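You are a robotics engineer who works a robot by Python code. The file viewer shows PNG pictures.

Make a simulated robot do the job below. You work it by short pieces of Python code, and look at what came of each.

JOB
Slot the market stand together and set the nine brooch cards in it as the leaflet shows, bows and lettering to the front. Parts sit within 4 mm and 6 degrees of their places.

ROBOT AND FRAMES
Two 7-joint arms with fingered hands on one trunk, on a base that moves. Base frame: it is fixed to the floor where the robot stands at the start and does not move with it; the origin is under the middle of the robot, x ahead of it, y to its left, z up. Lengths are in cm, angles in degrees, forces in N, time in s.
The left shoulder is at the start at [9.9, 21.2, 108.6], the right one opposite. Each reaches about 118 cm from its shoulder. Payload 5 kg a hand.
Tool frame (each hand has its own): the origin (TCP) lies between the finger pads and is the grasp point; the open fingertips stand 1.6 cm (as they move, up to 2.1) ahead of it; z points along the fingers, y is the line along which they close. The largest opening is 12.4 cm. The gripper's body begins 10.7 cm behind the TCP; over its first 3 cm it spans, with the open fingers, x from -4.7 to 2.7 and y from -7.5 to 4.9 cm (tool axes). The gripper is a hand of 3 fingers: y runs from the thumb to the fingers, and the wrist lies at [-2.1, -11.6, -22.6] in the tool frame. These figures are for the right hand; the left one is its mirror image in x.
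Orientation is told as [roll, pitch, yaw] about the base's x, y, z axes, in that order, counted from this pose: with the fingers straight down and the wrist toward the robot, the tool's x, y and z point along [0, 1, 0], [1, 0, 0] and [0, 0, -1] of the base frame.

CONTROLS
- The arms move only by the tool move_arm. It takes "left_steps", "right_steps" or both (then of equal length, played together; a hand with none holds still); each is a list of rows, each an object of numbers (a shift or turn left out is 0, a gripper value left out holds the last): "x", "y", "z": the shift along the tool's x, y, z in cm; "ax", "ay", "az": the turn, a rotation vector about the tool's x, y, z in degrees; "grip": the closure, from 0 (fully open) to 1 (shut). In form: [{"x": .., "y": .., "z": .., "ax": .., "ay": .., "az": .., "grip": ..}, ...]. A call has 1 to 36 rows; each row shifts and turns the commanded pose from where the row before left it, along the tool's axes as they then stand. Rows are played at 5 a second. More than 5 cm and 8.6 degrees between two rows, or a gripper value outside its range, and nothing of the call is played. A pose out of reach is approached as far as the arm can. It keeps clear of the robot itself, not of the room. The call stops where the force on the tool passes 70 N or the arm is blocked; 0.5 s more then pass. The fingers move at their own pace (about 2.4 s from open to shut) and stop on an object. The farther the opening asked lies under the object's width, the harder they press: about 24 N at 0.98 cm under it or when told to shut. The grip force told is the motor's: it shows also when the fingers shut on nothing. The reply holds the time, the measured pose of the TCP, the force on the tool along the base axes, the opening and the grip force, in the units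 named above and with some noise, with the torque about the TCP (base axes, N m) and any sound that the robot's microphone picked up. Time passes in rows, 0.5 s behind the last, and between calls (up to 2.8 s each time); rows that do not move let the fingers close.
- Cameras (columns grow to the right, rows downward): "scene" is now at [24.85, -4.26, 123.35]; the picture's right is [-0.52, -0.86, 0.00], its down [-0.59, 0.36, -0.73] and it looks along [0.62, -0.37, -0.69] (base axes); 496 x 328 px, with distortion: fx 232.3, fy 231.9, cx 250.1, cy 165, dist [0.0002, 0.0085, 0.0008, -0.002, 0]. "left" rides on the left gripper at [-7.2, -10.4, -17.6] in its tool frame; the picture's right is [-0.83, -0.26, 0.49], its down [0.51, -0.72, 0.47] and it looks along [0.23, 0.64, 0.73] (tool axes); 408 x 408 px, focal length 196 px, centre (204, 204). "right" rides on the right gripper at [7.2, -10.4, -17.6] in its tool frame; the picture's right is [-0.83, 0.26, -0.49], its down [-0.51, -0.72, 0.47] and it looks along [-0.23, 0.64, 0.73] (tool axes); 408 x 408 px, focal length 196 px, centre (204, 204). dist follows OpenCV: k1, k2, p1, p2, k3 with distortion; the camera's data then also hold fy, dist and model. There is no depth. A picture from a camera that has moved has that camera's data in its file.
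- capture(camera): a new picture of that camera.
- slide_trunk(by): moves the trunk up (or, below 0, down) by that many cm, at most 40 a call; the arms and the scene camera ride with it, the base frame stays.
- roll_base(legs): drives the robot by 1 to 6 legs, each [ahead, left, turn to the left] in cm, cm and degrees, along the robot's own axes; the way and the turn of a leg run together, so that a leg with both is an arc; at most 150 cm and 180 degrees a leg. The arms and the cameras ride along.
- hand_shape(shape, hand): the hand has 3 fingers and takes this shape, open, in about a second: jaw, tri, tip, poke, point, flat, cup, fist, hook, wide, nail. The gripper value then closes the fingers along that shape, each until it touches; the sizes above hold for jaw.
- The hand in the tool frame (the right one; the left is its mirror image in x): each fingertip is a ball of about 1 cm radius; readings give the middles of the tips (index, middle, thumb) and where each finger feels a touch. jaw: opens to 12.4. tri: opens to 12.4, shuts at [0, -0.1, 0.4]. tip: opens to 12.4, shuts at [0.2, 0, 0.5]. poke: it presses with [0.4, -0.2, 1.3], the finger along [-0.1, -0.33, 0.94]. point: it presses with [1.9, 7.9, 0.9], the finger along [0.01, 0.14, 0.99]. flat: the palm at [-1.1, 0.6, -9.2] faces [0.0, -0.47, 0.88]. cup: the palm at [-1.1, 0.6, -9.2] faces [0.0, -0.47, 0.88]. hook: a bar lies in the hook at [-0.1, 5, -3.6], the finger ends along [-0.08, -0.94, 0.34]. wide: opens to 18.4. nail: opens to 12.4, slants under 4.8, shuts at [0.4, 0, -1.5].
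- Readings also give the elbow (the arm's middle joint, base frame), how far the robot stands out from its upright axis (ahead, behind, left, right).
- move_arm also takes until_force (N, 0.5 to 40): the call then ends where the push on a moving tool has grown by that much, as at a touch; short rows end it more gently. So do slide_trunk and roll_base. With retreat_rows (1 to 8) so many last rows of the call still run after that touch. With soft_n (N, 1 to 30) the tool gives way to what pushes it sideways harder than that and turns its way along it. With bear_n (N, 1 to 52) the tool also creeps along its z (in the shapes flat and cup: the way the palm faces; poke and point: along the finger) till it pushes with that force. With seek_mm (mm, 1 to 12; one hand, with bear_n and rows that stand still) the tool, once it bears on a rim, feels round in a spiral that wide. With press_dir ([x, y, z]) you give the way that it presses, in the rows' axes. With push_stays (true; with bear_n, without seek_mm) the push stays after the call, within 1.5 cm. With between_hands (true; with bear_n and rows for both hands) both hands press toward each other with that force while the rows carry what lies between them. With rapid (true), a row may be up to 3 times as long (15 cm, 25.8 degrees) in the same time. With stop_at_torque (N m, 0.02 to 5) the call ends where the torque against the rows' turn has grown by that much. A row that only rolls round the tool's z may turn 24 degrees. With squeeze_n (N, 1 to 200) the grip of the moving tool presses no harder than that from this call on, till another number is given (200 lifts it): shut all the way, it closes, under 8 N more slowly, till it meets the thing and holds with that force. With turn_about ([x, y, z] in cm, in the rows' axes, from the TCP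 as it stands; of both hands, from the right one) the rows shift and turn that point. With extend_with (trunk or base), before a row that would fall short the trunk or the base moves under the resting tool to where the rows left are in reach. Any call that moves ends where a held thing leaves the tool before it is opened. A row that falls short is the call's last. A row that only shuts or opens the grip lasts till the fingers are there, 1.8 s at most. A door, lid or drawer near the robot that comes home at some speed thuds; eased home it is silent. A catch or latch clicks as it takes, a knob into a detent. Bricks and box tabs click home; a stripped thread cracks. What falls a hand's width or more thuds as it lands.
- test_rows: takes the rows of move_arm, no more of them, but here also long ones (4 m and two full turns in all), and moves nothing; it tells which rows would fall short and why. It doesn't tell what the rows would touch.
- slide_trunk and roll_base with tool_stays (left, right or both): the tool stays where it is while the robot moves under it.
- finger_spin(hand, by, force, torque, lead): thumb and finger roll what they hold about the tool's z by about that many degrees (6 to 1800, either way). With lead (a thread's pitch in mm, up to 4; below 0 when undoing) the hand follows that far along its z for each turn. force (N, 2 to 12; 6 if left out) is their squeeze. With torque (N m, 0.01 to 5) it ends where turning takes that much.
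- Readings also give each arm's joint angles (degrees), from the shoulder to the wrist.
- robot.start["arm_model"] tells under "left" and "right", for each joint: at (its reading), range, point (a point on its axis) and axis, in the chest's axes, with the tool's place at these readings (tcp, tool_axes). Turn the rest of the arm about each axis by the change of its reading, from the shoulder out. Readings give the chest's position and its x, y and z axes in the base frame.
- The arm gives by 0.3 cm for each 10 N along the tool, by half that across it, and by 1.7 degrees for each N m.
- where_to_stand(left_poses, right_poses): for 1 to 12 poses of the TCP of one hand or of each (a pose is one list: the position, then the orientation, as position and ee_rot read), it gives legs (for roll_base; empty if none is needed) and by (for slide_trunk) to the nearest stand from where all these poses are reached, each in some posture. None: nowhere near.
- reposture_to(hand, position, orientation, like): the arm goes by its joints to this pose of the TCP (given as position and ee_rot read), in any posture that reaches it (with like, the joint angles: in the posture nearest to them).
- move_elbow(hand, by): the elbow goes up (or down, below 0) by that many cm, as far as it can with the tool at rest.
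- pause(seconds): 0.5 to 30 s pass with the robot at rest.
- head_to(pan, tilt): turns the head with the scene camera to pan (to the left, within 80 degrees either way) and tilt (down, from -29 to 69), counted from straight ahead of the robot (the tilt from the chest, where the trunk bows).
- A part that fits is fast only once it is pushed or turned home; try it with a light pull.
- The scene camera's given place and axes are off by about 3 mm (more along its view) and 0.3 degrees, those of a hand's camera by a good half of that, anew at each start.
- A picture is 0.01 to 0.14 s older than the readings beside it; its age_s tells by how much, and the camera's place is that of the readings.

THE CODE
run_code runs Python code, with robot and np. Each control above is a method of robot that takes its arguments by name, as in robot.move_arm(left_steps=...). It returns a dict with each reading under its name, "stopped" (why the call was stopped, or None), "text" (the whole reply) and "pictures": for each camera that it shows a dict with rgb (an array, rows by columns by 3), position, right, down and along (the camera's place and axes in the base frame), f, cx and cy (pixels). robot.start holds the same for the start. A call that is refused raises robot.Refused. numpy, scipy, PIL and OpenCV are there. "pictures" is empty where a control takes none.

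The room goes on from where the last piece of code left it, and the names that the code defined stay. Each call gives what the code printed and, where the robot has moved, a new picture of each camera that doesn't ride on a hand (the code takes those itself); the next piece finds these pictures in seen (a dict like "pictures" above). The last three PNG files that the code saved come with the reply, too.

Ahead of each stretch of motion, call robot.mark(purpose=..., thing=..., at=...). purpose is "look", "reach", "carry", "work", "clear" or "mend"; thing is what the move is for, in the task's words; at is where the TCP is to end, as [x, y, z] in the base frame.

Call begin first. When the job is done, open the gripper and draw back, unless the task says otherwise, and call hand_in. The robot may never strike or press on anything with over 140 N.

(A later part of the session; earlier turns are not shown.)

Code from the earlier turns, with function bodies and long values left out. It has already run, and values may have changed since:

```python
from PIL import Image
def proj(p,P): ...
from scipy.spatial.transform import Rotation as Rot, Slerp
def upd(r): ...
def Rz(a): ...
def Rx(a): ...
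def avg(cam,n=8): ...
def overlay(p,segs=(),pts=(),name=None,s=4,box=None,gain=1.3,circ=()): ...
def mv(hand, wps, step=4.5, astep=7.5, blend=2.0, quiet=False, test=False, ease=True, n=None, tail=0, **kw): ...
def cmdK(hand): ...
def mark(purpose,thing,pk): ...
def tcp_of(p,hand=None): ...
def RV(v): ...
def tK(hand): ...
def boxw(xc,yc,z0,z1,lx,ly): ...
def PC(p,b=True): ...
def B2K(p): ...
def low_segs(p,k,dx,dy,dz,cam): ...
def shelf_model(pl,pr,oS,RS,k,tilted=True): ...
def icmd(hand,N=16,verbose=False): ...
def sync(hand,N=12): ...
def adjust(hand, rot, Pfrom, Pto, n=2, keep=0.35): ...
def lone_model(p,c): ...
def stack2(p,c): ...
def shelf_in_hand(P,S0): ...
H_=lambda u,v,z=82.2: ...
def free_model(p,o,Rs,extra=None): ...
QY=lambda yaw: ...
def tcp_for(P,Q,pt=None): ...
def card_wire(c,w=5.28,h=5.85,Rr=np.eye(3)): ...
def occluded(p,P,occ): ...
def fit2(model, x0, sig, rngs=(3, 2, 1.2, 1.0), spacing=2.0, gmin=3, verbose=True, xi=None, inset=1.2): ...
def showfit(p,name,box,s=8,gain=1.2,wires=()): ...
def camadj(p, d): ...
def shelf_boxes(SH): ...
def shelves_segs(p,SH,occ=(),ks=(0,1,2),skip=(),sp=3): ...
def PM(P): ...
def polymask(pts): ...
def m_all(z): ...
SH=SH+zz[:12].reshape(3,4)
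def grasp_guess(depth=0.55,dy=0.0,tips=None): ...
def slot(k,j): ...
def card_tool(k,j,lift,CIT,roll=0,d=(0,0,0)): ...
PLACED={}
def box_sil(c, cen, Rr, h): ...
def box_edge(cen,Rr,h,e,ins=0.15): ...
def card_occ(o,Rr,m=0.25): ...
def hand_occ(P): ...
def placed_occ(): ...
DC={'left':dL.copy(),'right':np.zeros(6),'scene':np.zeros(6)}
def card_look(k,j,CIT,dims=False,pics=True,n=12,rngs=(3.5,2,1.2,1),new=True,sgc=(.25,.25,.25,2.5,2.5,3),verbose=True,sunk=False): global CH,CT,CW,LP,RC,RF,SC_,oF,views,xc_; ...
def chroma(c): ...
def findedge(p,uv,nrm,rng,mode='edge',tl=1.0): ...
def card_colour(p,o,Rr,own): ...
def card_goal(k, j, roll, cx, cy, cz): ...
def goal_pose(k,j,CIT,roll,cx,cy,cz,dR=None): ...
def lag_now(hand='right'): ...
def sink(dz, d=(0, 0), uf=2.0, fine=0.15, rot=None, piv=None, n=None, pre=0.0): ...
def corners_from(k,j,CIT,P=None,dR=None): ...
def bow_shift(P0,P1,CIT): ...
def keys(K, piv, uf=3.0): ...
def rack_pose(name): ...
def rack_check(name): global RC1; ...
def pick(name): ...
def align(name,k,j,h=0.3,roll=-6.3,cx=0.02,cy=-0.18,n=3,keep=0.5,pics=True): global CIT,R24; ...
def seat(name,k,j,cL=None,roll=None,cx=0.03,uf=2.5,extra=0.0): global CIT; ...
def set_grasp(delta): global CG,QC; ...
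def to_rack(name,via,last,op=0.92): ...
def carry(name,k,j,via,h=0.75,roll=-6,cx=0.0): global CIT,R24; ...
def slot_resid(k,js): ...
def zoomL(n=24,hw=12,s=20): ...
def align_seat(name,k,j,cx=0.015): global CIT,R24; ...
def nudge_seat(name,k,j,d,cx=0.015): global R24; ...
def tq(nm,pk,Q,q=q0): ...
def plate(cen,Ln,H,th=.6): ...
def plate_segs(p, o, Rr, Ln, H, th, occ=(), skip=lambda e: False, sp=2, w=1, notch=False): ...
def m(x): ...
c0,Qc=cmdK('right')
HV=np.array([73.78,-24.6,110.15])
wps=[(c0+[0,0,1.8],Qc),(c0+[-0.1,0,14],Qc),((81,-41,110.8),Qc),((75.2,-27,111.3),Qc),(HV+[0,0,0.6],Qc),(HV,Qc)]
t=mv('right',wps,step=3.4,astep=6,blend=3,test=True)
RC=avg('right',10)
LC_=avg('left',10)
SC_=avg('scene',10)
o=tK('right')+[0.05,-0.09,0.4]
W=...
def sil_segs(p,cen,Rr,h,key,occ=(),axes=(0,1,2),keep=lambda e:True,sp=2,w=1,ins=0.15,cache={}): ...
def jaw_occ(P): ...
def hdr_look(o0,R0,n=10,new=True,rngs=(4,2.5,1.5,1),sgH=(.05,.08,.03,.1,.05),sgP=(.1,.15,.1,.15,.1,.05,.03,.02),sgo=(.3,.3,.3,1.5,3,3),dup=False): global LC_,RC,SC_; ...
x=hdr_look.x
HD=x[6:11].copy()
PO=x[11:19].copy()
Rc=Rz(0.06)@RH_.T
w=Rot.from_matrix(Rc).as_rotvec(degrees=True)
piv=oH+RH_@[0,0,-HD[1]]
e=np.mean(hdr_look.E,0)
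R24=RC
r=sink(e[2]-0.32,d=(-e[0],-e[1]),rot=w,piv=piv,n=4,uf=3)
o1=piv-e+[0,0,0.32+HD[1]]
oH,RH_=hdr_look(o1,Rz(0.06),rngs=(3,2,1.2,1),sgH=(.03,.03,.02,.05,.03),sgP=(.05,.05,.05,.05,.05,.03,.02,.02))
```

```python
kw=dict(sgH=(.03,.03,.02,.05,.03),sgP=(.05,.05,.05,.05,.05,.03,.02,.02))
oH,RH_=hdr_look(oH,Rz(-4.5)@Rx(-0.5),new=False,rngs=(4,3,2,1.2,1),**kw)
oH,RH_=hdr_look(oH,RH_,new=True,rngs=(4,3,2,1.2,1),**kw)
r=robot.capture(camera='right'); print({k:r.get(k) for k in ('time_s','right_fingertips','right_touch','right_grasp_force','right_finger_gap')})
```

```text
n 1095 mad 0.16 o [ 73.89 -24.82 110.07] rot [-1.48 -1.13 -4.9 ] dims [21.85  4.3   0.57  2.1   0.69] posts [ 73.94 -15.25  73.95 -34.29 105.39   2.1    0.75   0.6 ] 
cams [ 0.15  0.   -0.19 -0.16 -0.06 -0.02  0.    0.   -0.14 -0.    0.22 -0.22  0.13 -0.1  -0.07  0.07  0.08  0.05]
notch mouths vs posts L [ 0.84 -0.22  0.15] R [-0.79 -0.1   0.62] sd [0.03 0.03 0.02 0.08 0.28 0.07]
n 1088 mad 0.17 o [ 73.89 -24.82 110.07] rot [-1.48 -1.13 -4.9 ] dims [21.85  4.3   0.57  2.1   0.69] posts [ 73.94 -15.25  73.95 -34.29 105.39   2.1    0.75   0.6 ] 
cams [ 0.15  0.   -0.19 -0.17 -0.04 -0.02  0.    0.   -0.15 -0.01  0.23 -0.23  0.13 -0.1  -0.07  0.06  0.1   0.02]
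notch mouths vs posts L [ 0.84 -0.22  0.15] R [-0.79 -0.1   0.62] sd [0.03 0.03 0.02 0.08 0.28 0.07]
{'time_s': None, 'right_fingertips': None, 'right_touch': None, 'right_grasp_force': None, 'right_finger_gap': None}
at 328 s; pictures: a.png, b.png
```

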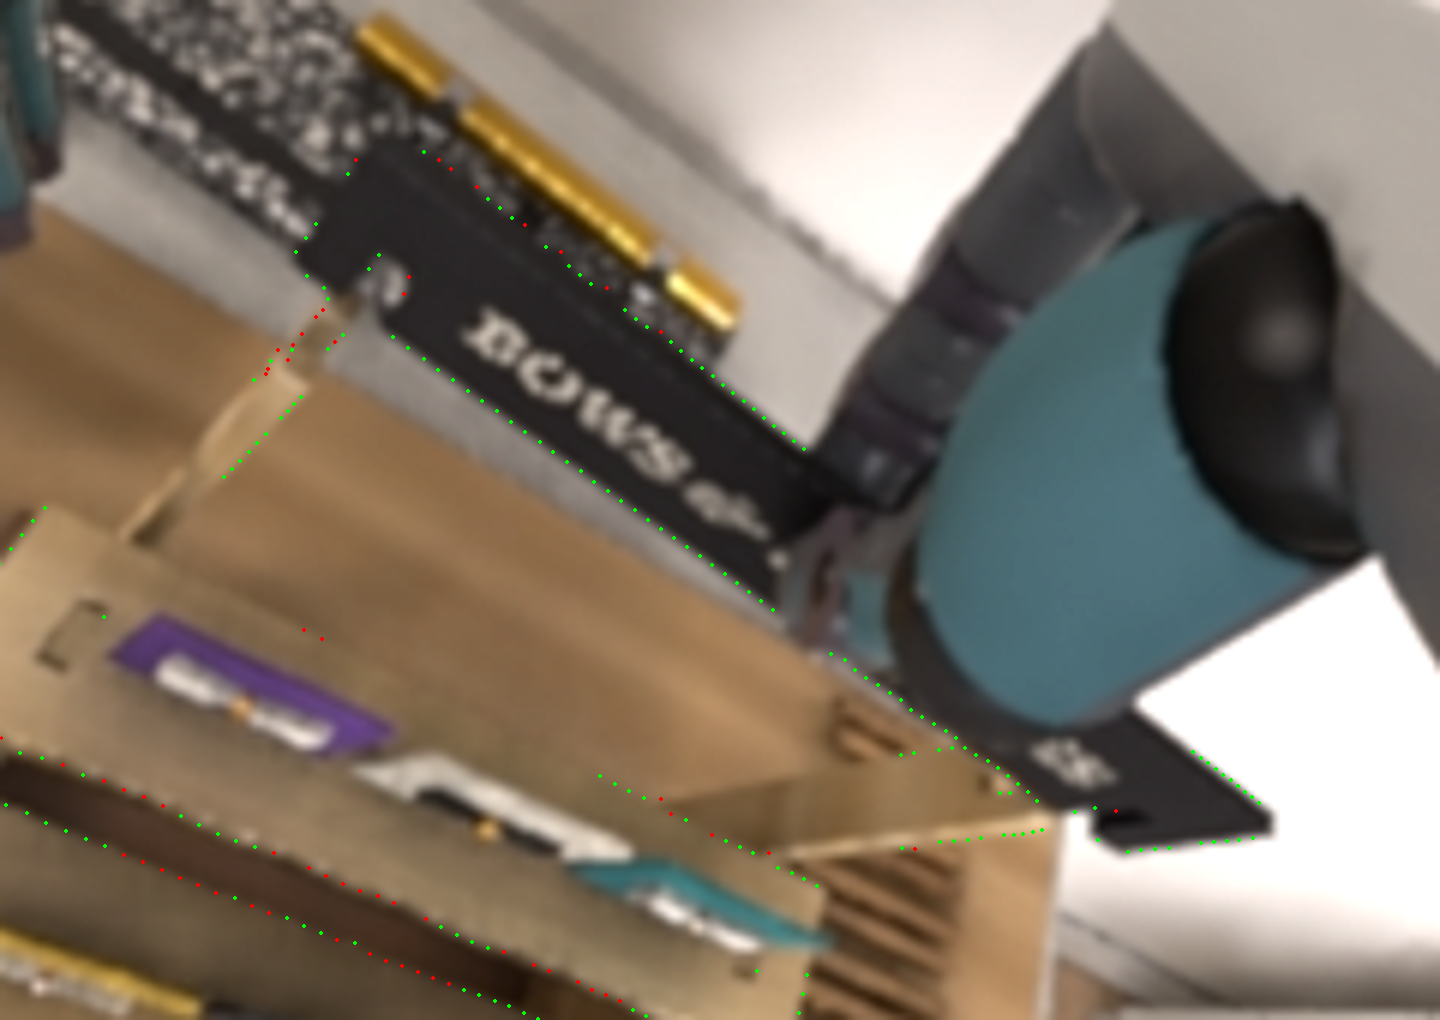

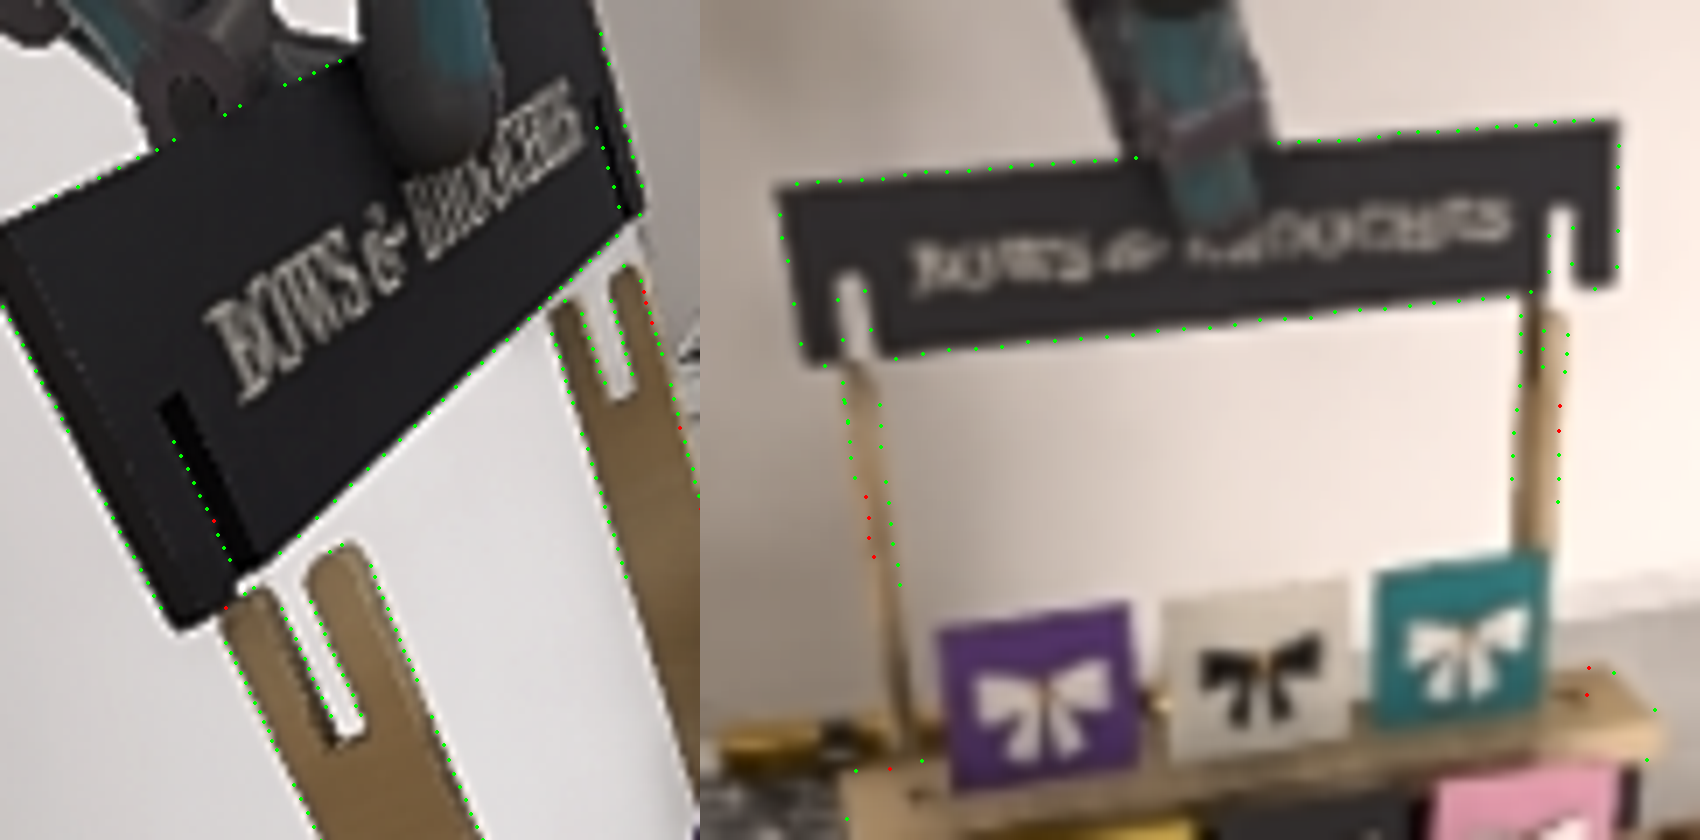

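```python
def hdr_fix(h,n=4,uf=3):
    global oH,RH_,R24
    Rc=Rz(0.03)@RH_.T; w=Rot.from_matrix(Rc).as_rotvec(degrees=True); piv=oH+RH_@[0,0,-HD[1]]; e=np.mean(hdr_look.E,0); print(w.round(2),e.round(2))
    mark('carry','header',tK('right')+[-e[0],-e[1],h-e[2]])
    R24=RC; r=sink(e[2]-h,d=(-e[0],-e[1]),rot=w,piv=piv,n=n,uf=uf); print(r['right_fingertips'])
    oH,RH_=hdr_look(piv-e+[0,0,h+HD[1]],Rz(0.03),rngs=(4,3,2,1.2,1),**kw)
hdr_fix(0.3)
```

```text
[1.48 1.13 4.93] [ 0.03 -0.16  0.38]
moved [ 0.06  0.3  -0.12] F [0.1, -0.3, -1.3] stop None [] [[0.75, 0.13, 0.39], [-1.52, 0.01, 0.39], [0.0, -0.45, 0.33]]
[[0.71, 0.73, 0.47], [-1.46, 0.79, 0.42], [0.01, -1.29, 0.23]]
n 1084 mad 0.18 o [ 74.04 -24.69 109.99] rot [0.29 3.41 2.02] dims [21.83  4.29  0.57  2.1   0.71] posts [ 73.94 -15.21  73.96 -34.28 105.39   2.1    0.76   0.61] 
cams [ 0.19 -0.2  -0.18 -0.24 -0.17  0.11  0.    0.01 -0.14  0.01  0.26 -0.24  0.1  -0.09 -0.06  0.05  0.11 -0.04]
notch mouths vs posts L [-0.49  0.03  0.37] R [0.16 0.11 0.25] sd [0.03 0.03 0.02 0.08 0.24 0.07]
at 330 s; pictures: scene, a.png, b.png
```

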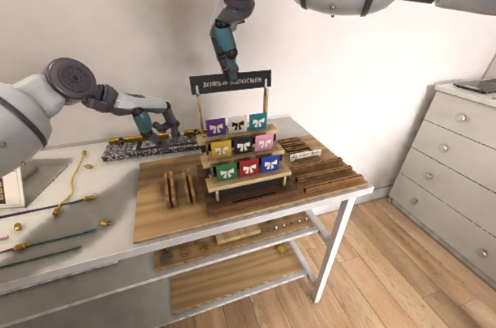

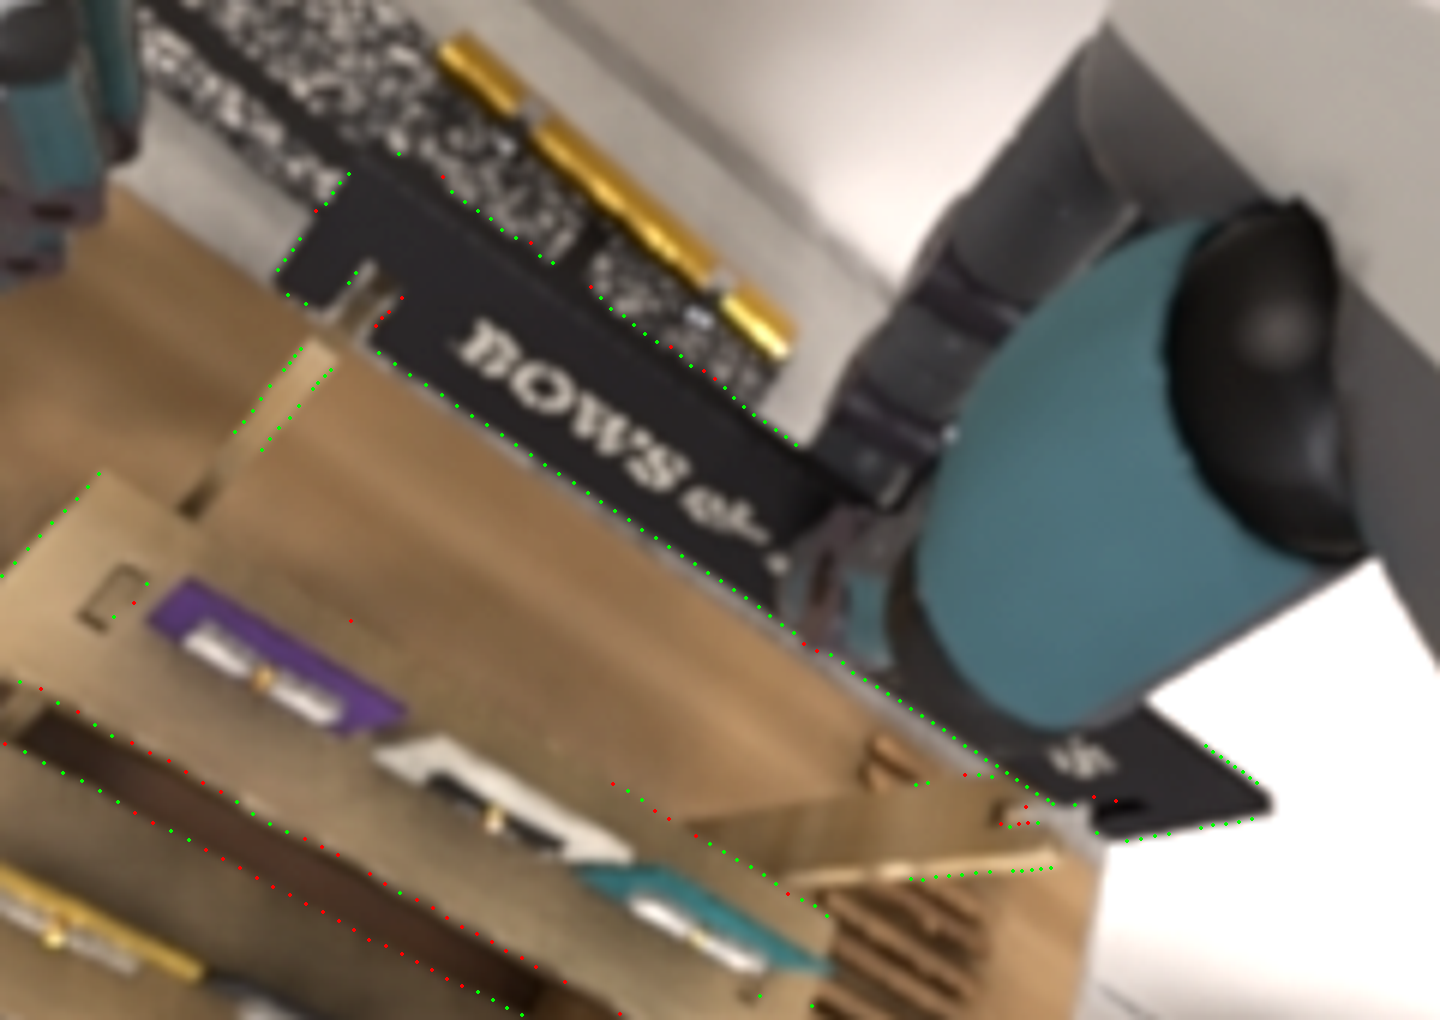

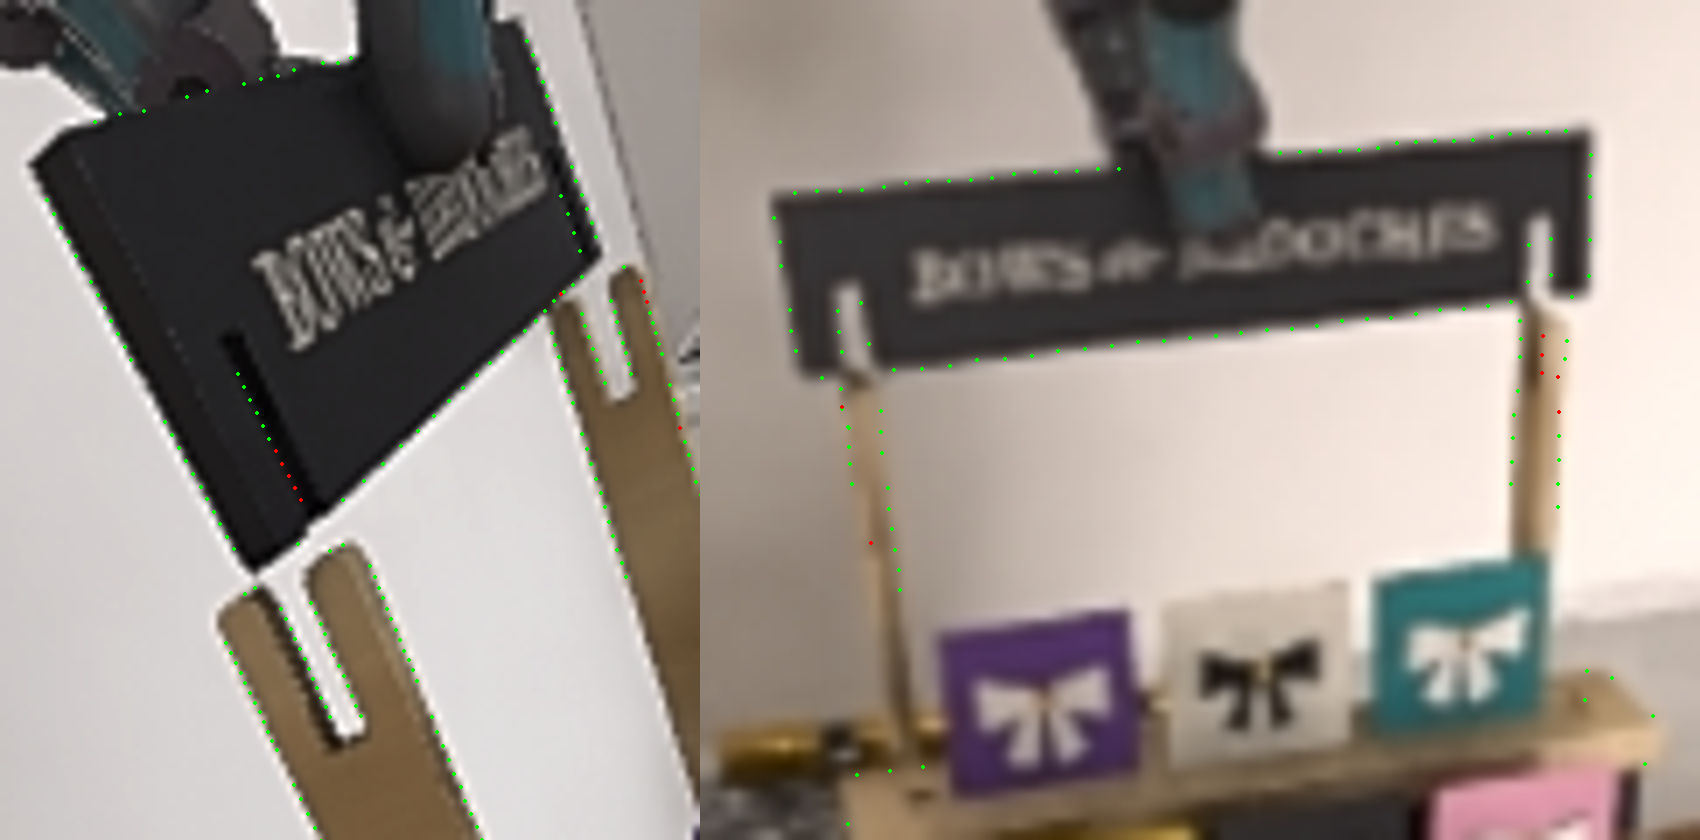

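```python
for i in range(2):
    r=upd(robot.pause(seconds=1.0)); print(r['time_s'],r['right_fingertips'],r.get('right_touch'),r['right_grasp_force'],r['right_finger_gap'])
    oH,RH_=hdr_look(oH,RH_,rngs=(4,3,2,1.2,1),n=6,**kw)
```

```text
330.6 [[1.01, 0.59, 0.49], [-1.51, 0.97, 0.53], [-0.12, -1.44, 0.27]] [[0.93, -0.1, 0.45], [-1.52, 0.24, 0.42], [0.02, -0.57, 0.25]] 24.1 0.1
n 938 mad 0.18 o [ 74.27 -24.48 109.93] rot [-1.8   8.49  2.53] dims [21.82  4.31  0.6   2.1   0.7 ] posts [ 73.95 -15.24  73.96 -34.28 105.4    2.1    0.76   0.61] 
cams [ 0.15 -0.17 -0.21 -0.44 -0.17  0.03 -0.    0.02 -0.14  0.02  0.26 -0.18  0.08 -0.08 -0.04 -0.01  0.09 -0.07]
notch mouths vs posts L [-0.75  0.09  0.01] R [0.11 0.17 0.54] sd [0.04 0.03 0.03 0.13 0.52 0.15]
331.6 [[0.43, 0.67, 0.5], [-1.5, 0.74, 0.38], [-0.02, -1.32, 0.32]] [[0.49, 0.13, 0.4], [-1.52, 0.02, 0.27], [-0.06, -0.54, 0.31]] 24.0 0.08
n 1079 mad 0.16 o [ 73.97 -24.69 109.97] rot [-1.83  3.4   0.69] dims [21.85  4.29  0.58  2.1   0.7 ] posts [ 73.92 -15.22  73.97 -34.31 105.47   2.1    0.76   0.61] 
cams [ 0.15 -0.17 -0.15 -0.22 -0.2  -0.01 -0.   -0.01 -0.17 -0.02  0.29 -0.16  0.1  -0.08 -0.08 -0.07  0.14 -0.12]
notch mouths vs posts L [-0.33 -0.12 -0.07] R [-0.13 -0.02  0.53] sd [0.03 0.03 0.02 0.08 0.25 0.07]
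at 332 s; pictures: scene, a.png, b.png
```

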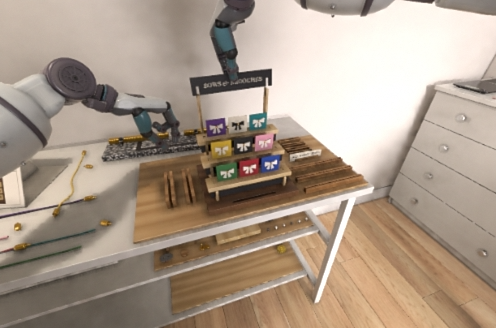

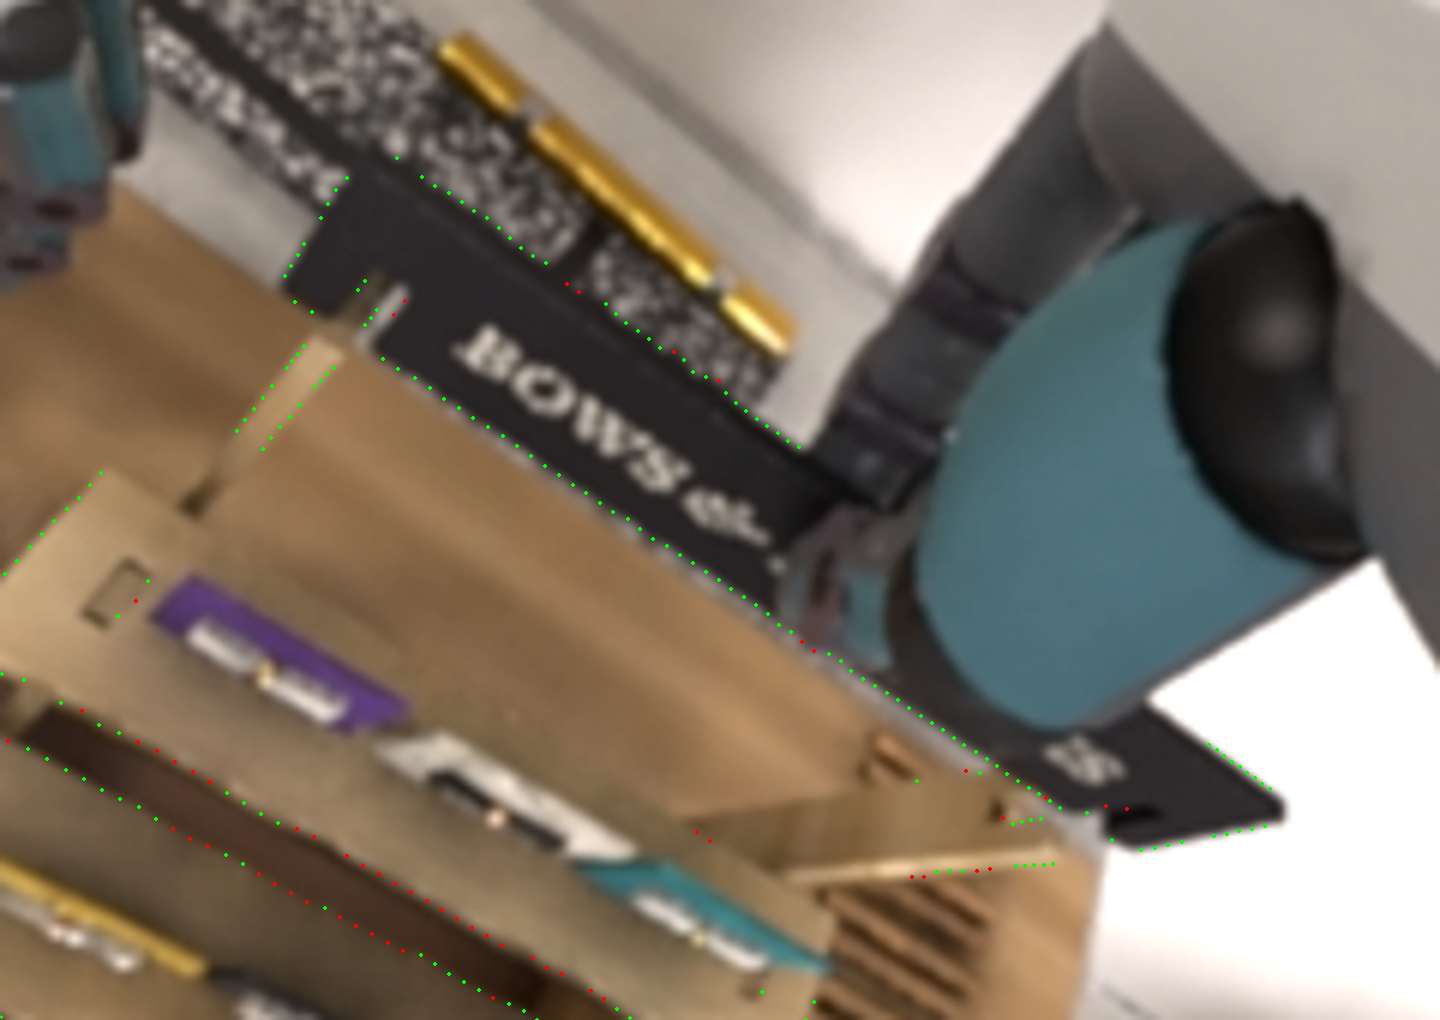

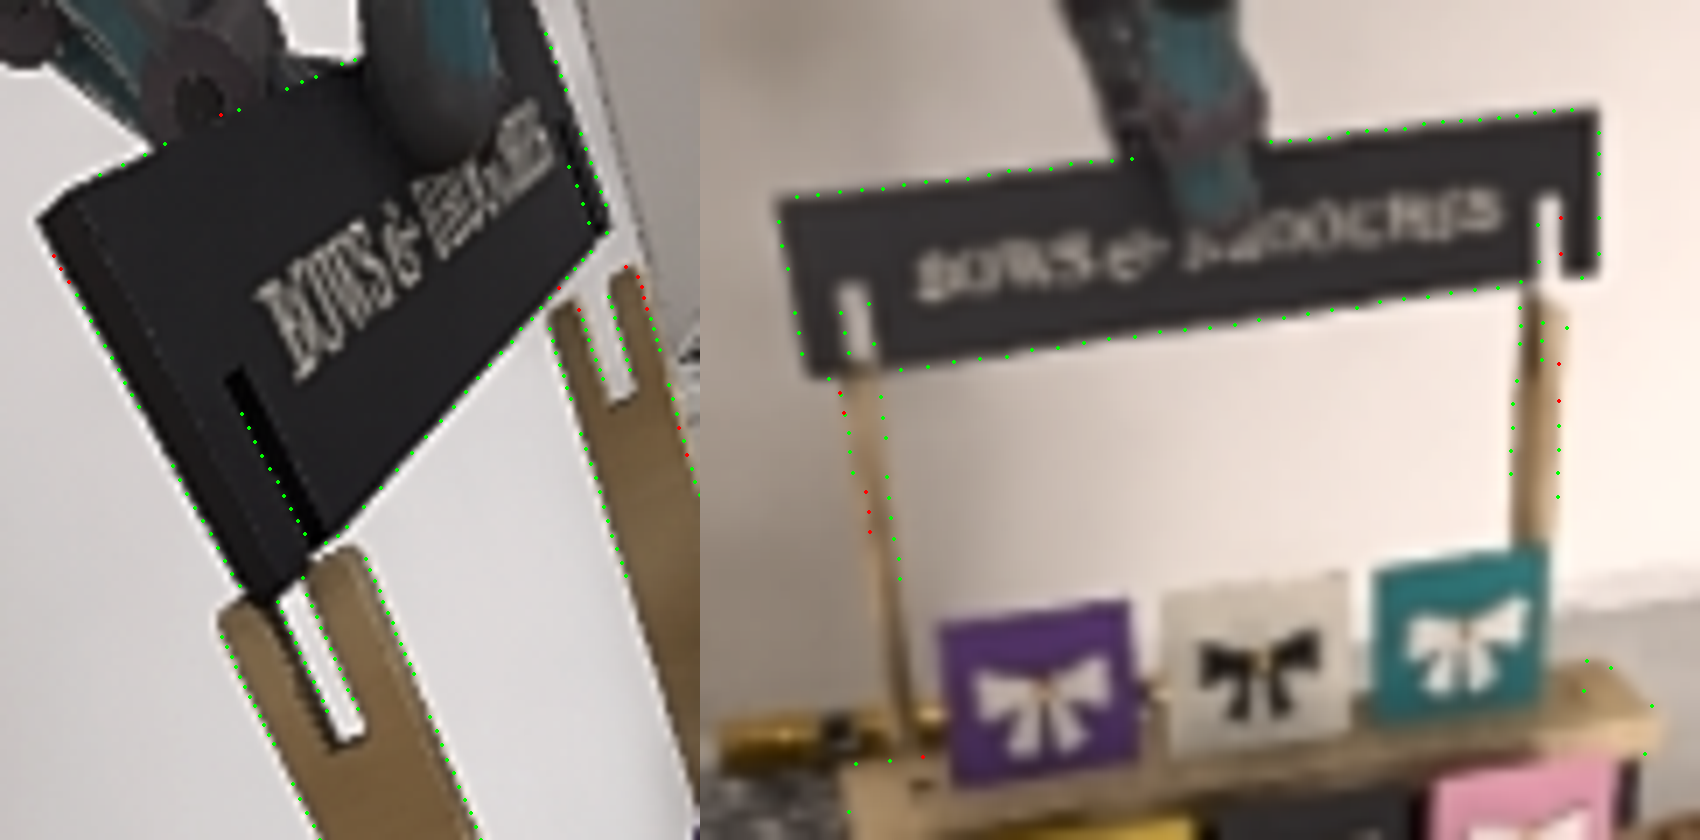

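```python
mark('carry','header',tK('right'))
r=upd(robot.move_arm(right_steps=[{},{},{}],squeeze_n=8)); print(r['time_s'],r['right_fingertips'],r.get('right_touch'),r['right_grasp_force'],r['right_finger_gap'],r['right_wrist_force'])
oH,RH_=hdr_look(oH,RH_,rngs=(5,3,2,1.2,1),n=6,**kw)
r=upd(robot.pause(seconds=0.6)); print(r['time_s'],r['right_fingertips'],r.get('right_touch'),r['right_grasp_force'],r['right_finger_gap'])
oH,RH_=hdr_look(oH,RH_,rngs=(4,3,2,1.2,1),n=6,**kw)
```

```text
332.7 [[0.94, 0.8, 0.57], [-1.55, 0.71, 0.44], [0.1, -1.5, 0.3]] [[0.87, 0.13, 0.47], [-1.51, 0.06, 0.52], [0.12, -0.61, 0.44]] 8.3 0.08 [0.7, 0.1, -1.1]
n 1070 mad 0.16 o [ 73.93 -24.54 109.88] rot [0.34 3.04 2.37] dims [21.84  4.29  0.58  2.1   0.71] posts [ 73.92 -15.23  73.97 -34.3  105.38   2.1    0.76   0.61] 
cams [ 0.15 -0.17 -0.13 -0.2  -0.21 -0.   -0.   -0.01 -0.16 -0.02  0.25 -0.13  0.11 -0.09 -0.07 -0.11  0.16 -0.17]
notch mouths vs posts L [-0.62  0.2   0.29] R [0.12 0.29 0.15] sd [0.03 0.03 0.02 0.08 0.23 0.07]
333.3 [[0.94, 0.8, 0.57], [-1.55, 0.71, 0.44], [0.1, -1.5, 0.3]] [[0.95, 0.08, 0.54], [-1.45, -0.07, 0.39], [0.08, -0.62, 0.39]] 8.1 0.09
n 1066 mad 0.16 o [ 73.92 -24.54 109.89] rot [0.55 3.04 2.67] dims [21.84  4.29  0.58  2.1   0.7 ] posts [ 73.92 -15.23  73.96 -34.3  105.38   2.1    0.76   0.61] 
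cams [ 0.14 -0.17 -0.13 -0.21 -0.22 -0.01 -0.   -0.01 -0.16 -0.03  0.24 -0.13  0.12 -0.08 -0.06 -0.14  0.19 -0.21]
notch mouths vs posts L [-0.66  0.22  0.33] R [0.17 0.31 0.12] sd [0.03 0.03 0.02 0.08 0.22 0.06]
at 333 s; pictures: scene, a.png, b.png
```

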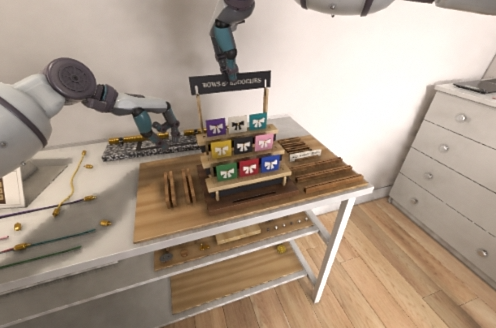

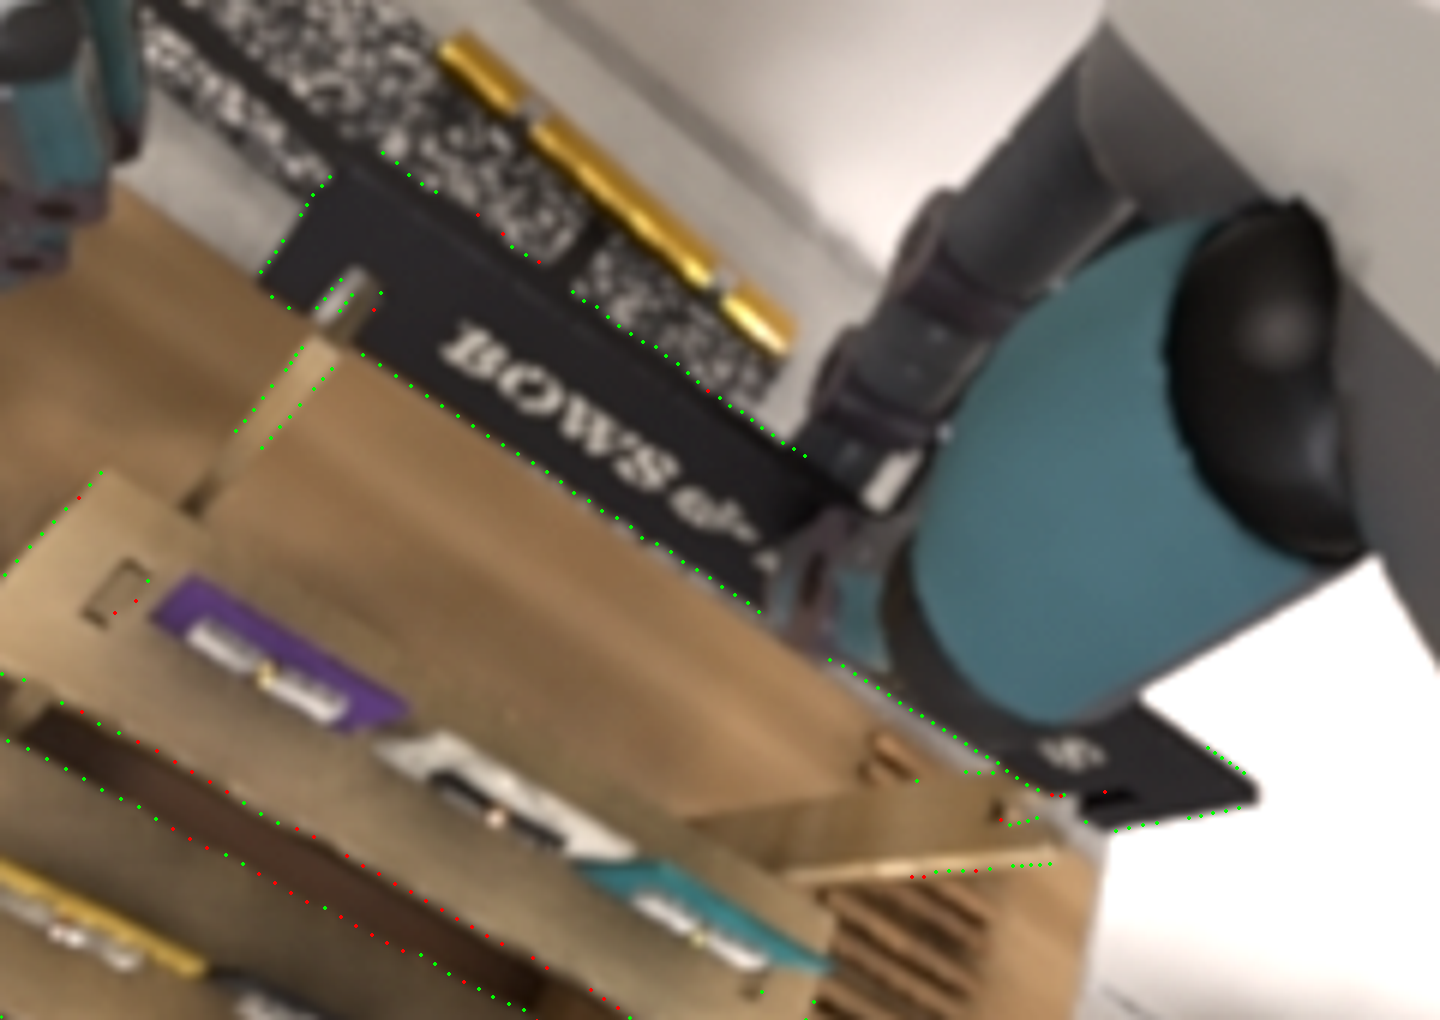

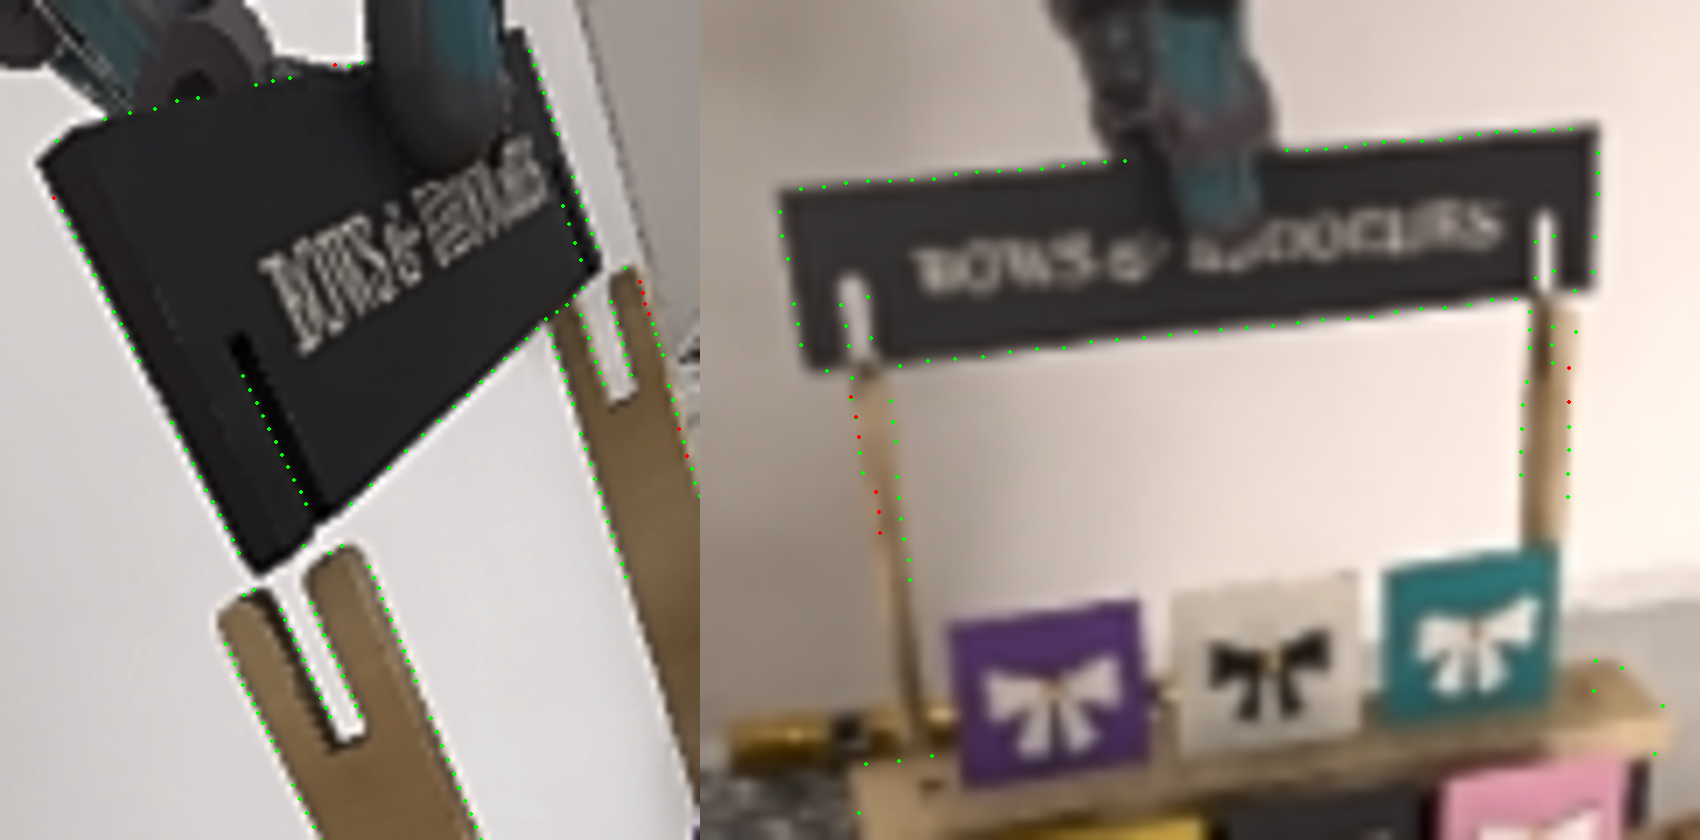

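```python
hdr_fix(0.22)
```

```text
[-0.55 -3.04 -2.64] [-0.24  0.27  0.22]
moved [ 0.21 -0.44  0.07] F [-0.1, 0.6, -0.5] stop None [] [[0.86, 0.06, 0.52], [-1.55, -0.04, 0.45], [0.13, -0.61, 0.38]]
[[0.94, 0.8, 0.57], [-1.55, 0.71, 0.44], [0.1, -1.5, 0.3]]
n 1051 mad 0.16 o [ 74.05 -24.75 109.93] rot [-0.02 -0.19  0.06] dims [21.84  4.29  0.58  2.1   0.7 ] posts [ 73.93 -15.23  73.97 -34.3  105.4    2.1    0.76   0.61] 
cams [ 0.04  0.07 -0.13 -0.1  -0.18 -0.02 -0.    0.01 -0.16 -0.    0.26 -0.15  0.11 -0.09 -0.06 -0.13  0.2  -0.26]
notch mouths vs posts L [ 0.12 -0.03  0.24] R [0.1  0.05 0.24] sd [0.03 0.03 0.02 0.08 0.25 0.07]
at 335 s; pictures: scene, a.png, b.png
```

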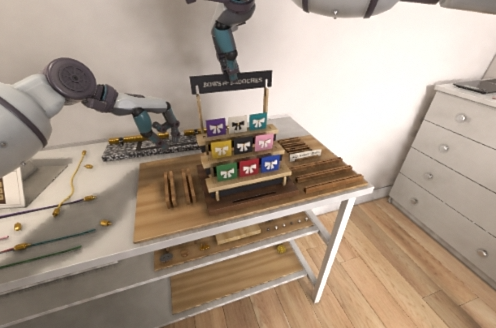

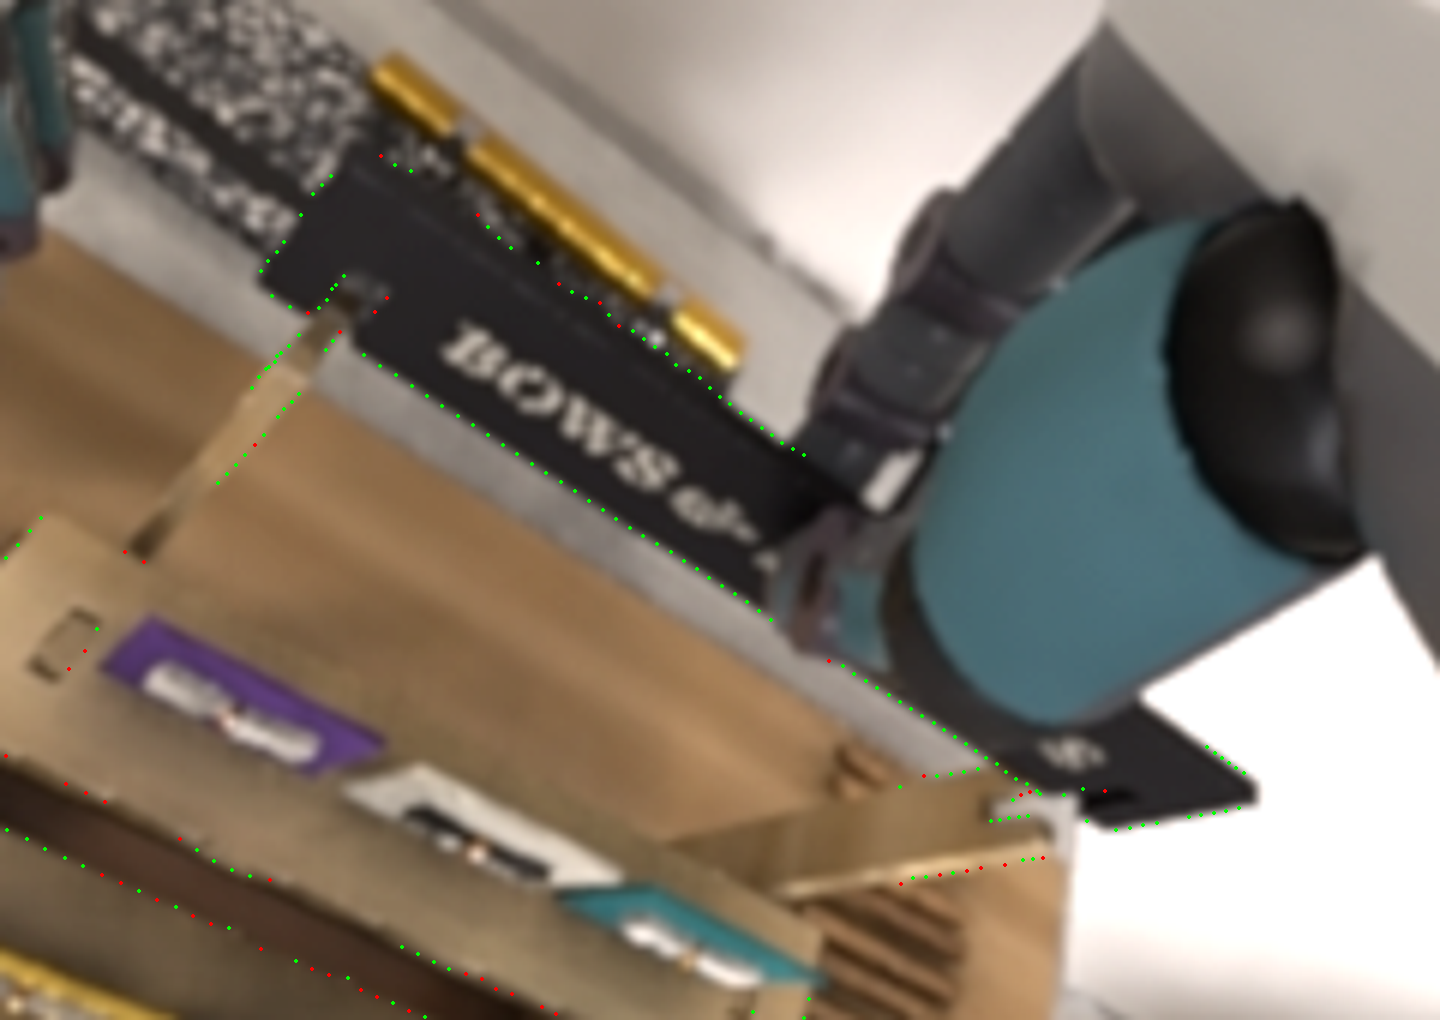

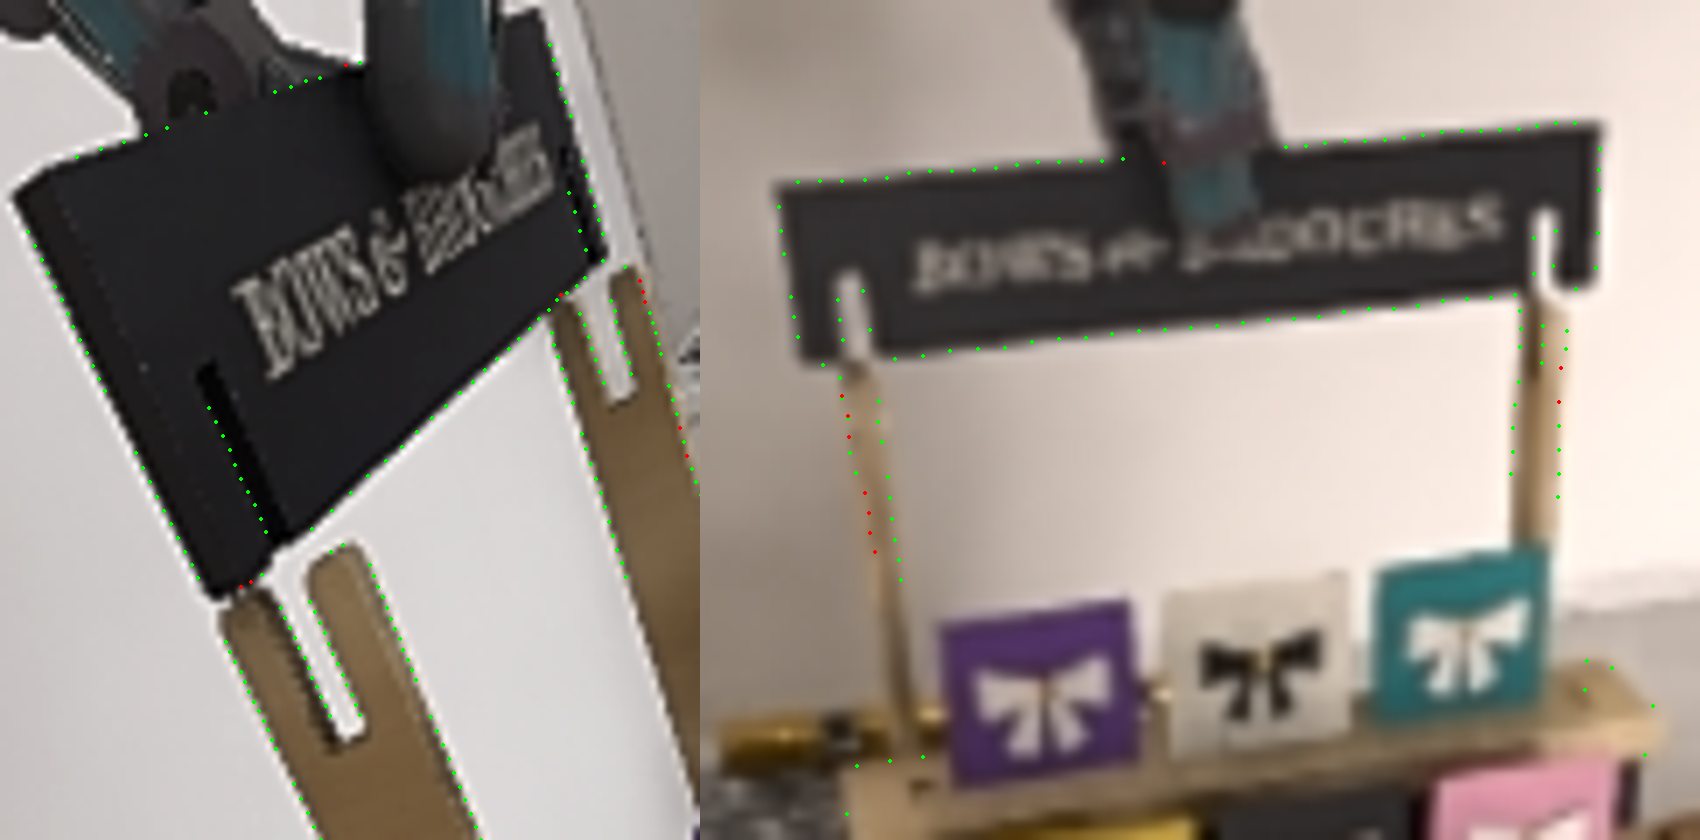

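```python
mark('carry','header',tK('right')+[-0.12,0,-4.44])
r=sink(2.05,d=(-0.13,-0.01),n=6,uf=2.5); print(r['right_fingertips'])
oH,RH_=hdr_look(oH+[-0.11,0,-2.05],RH_,rngs=(3,2,1.2,1),**kw)
```

```text
moved [-0.38 -0.07 -2.09] F [0.1, 0.4, 0.2] stop None [] [[0.8, 0.02, 0.42], [-1.59, 0.05, 0.49], [0.14, -0.58, 0.42]]
[[0.79, 0.76, 0.49], [-1.55, 0.71, 0.44], [0.1, -1.5, 0.3]]
n 987 mad 0.16 o [ 73.82 -24.87 107.93] rot [ 0.8  -1.47 -0.  ] dims [21.83  4.31  0.58  2.1   0.7 ] posts [ 73.93 -15.23  73.97 -34.3  105.37   2.1    0.74   0.62] 
cams [ 0.24  0.08 -0.08  0.04 -0.17  0.05  0.01 -0.01 -0.17 -0.02  0.26 -0.15  0.11 -0.08 -0.05 -0.14  0.22 -0.26]
notch mouths vs posts L [ 0.01 -0.08 -1.62] R [-0.03 -0.01 -1.89] sd [0.03 0.03 0.02 0.09 0.29 0.08]
at 336 s; pictures: scene, a.png, b.png
```

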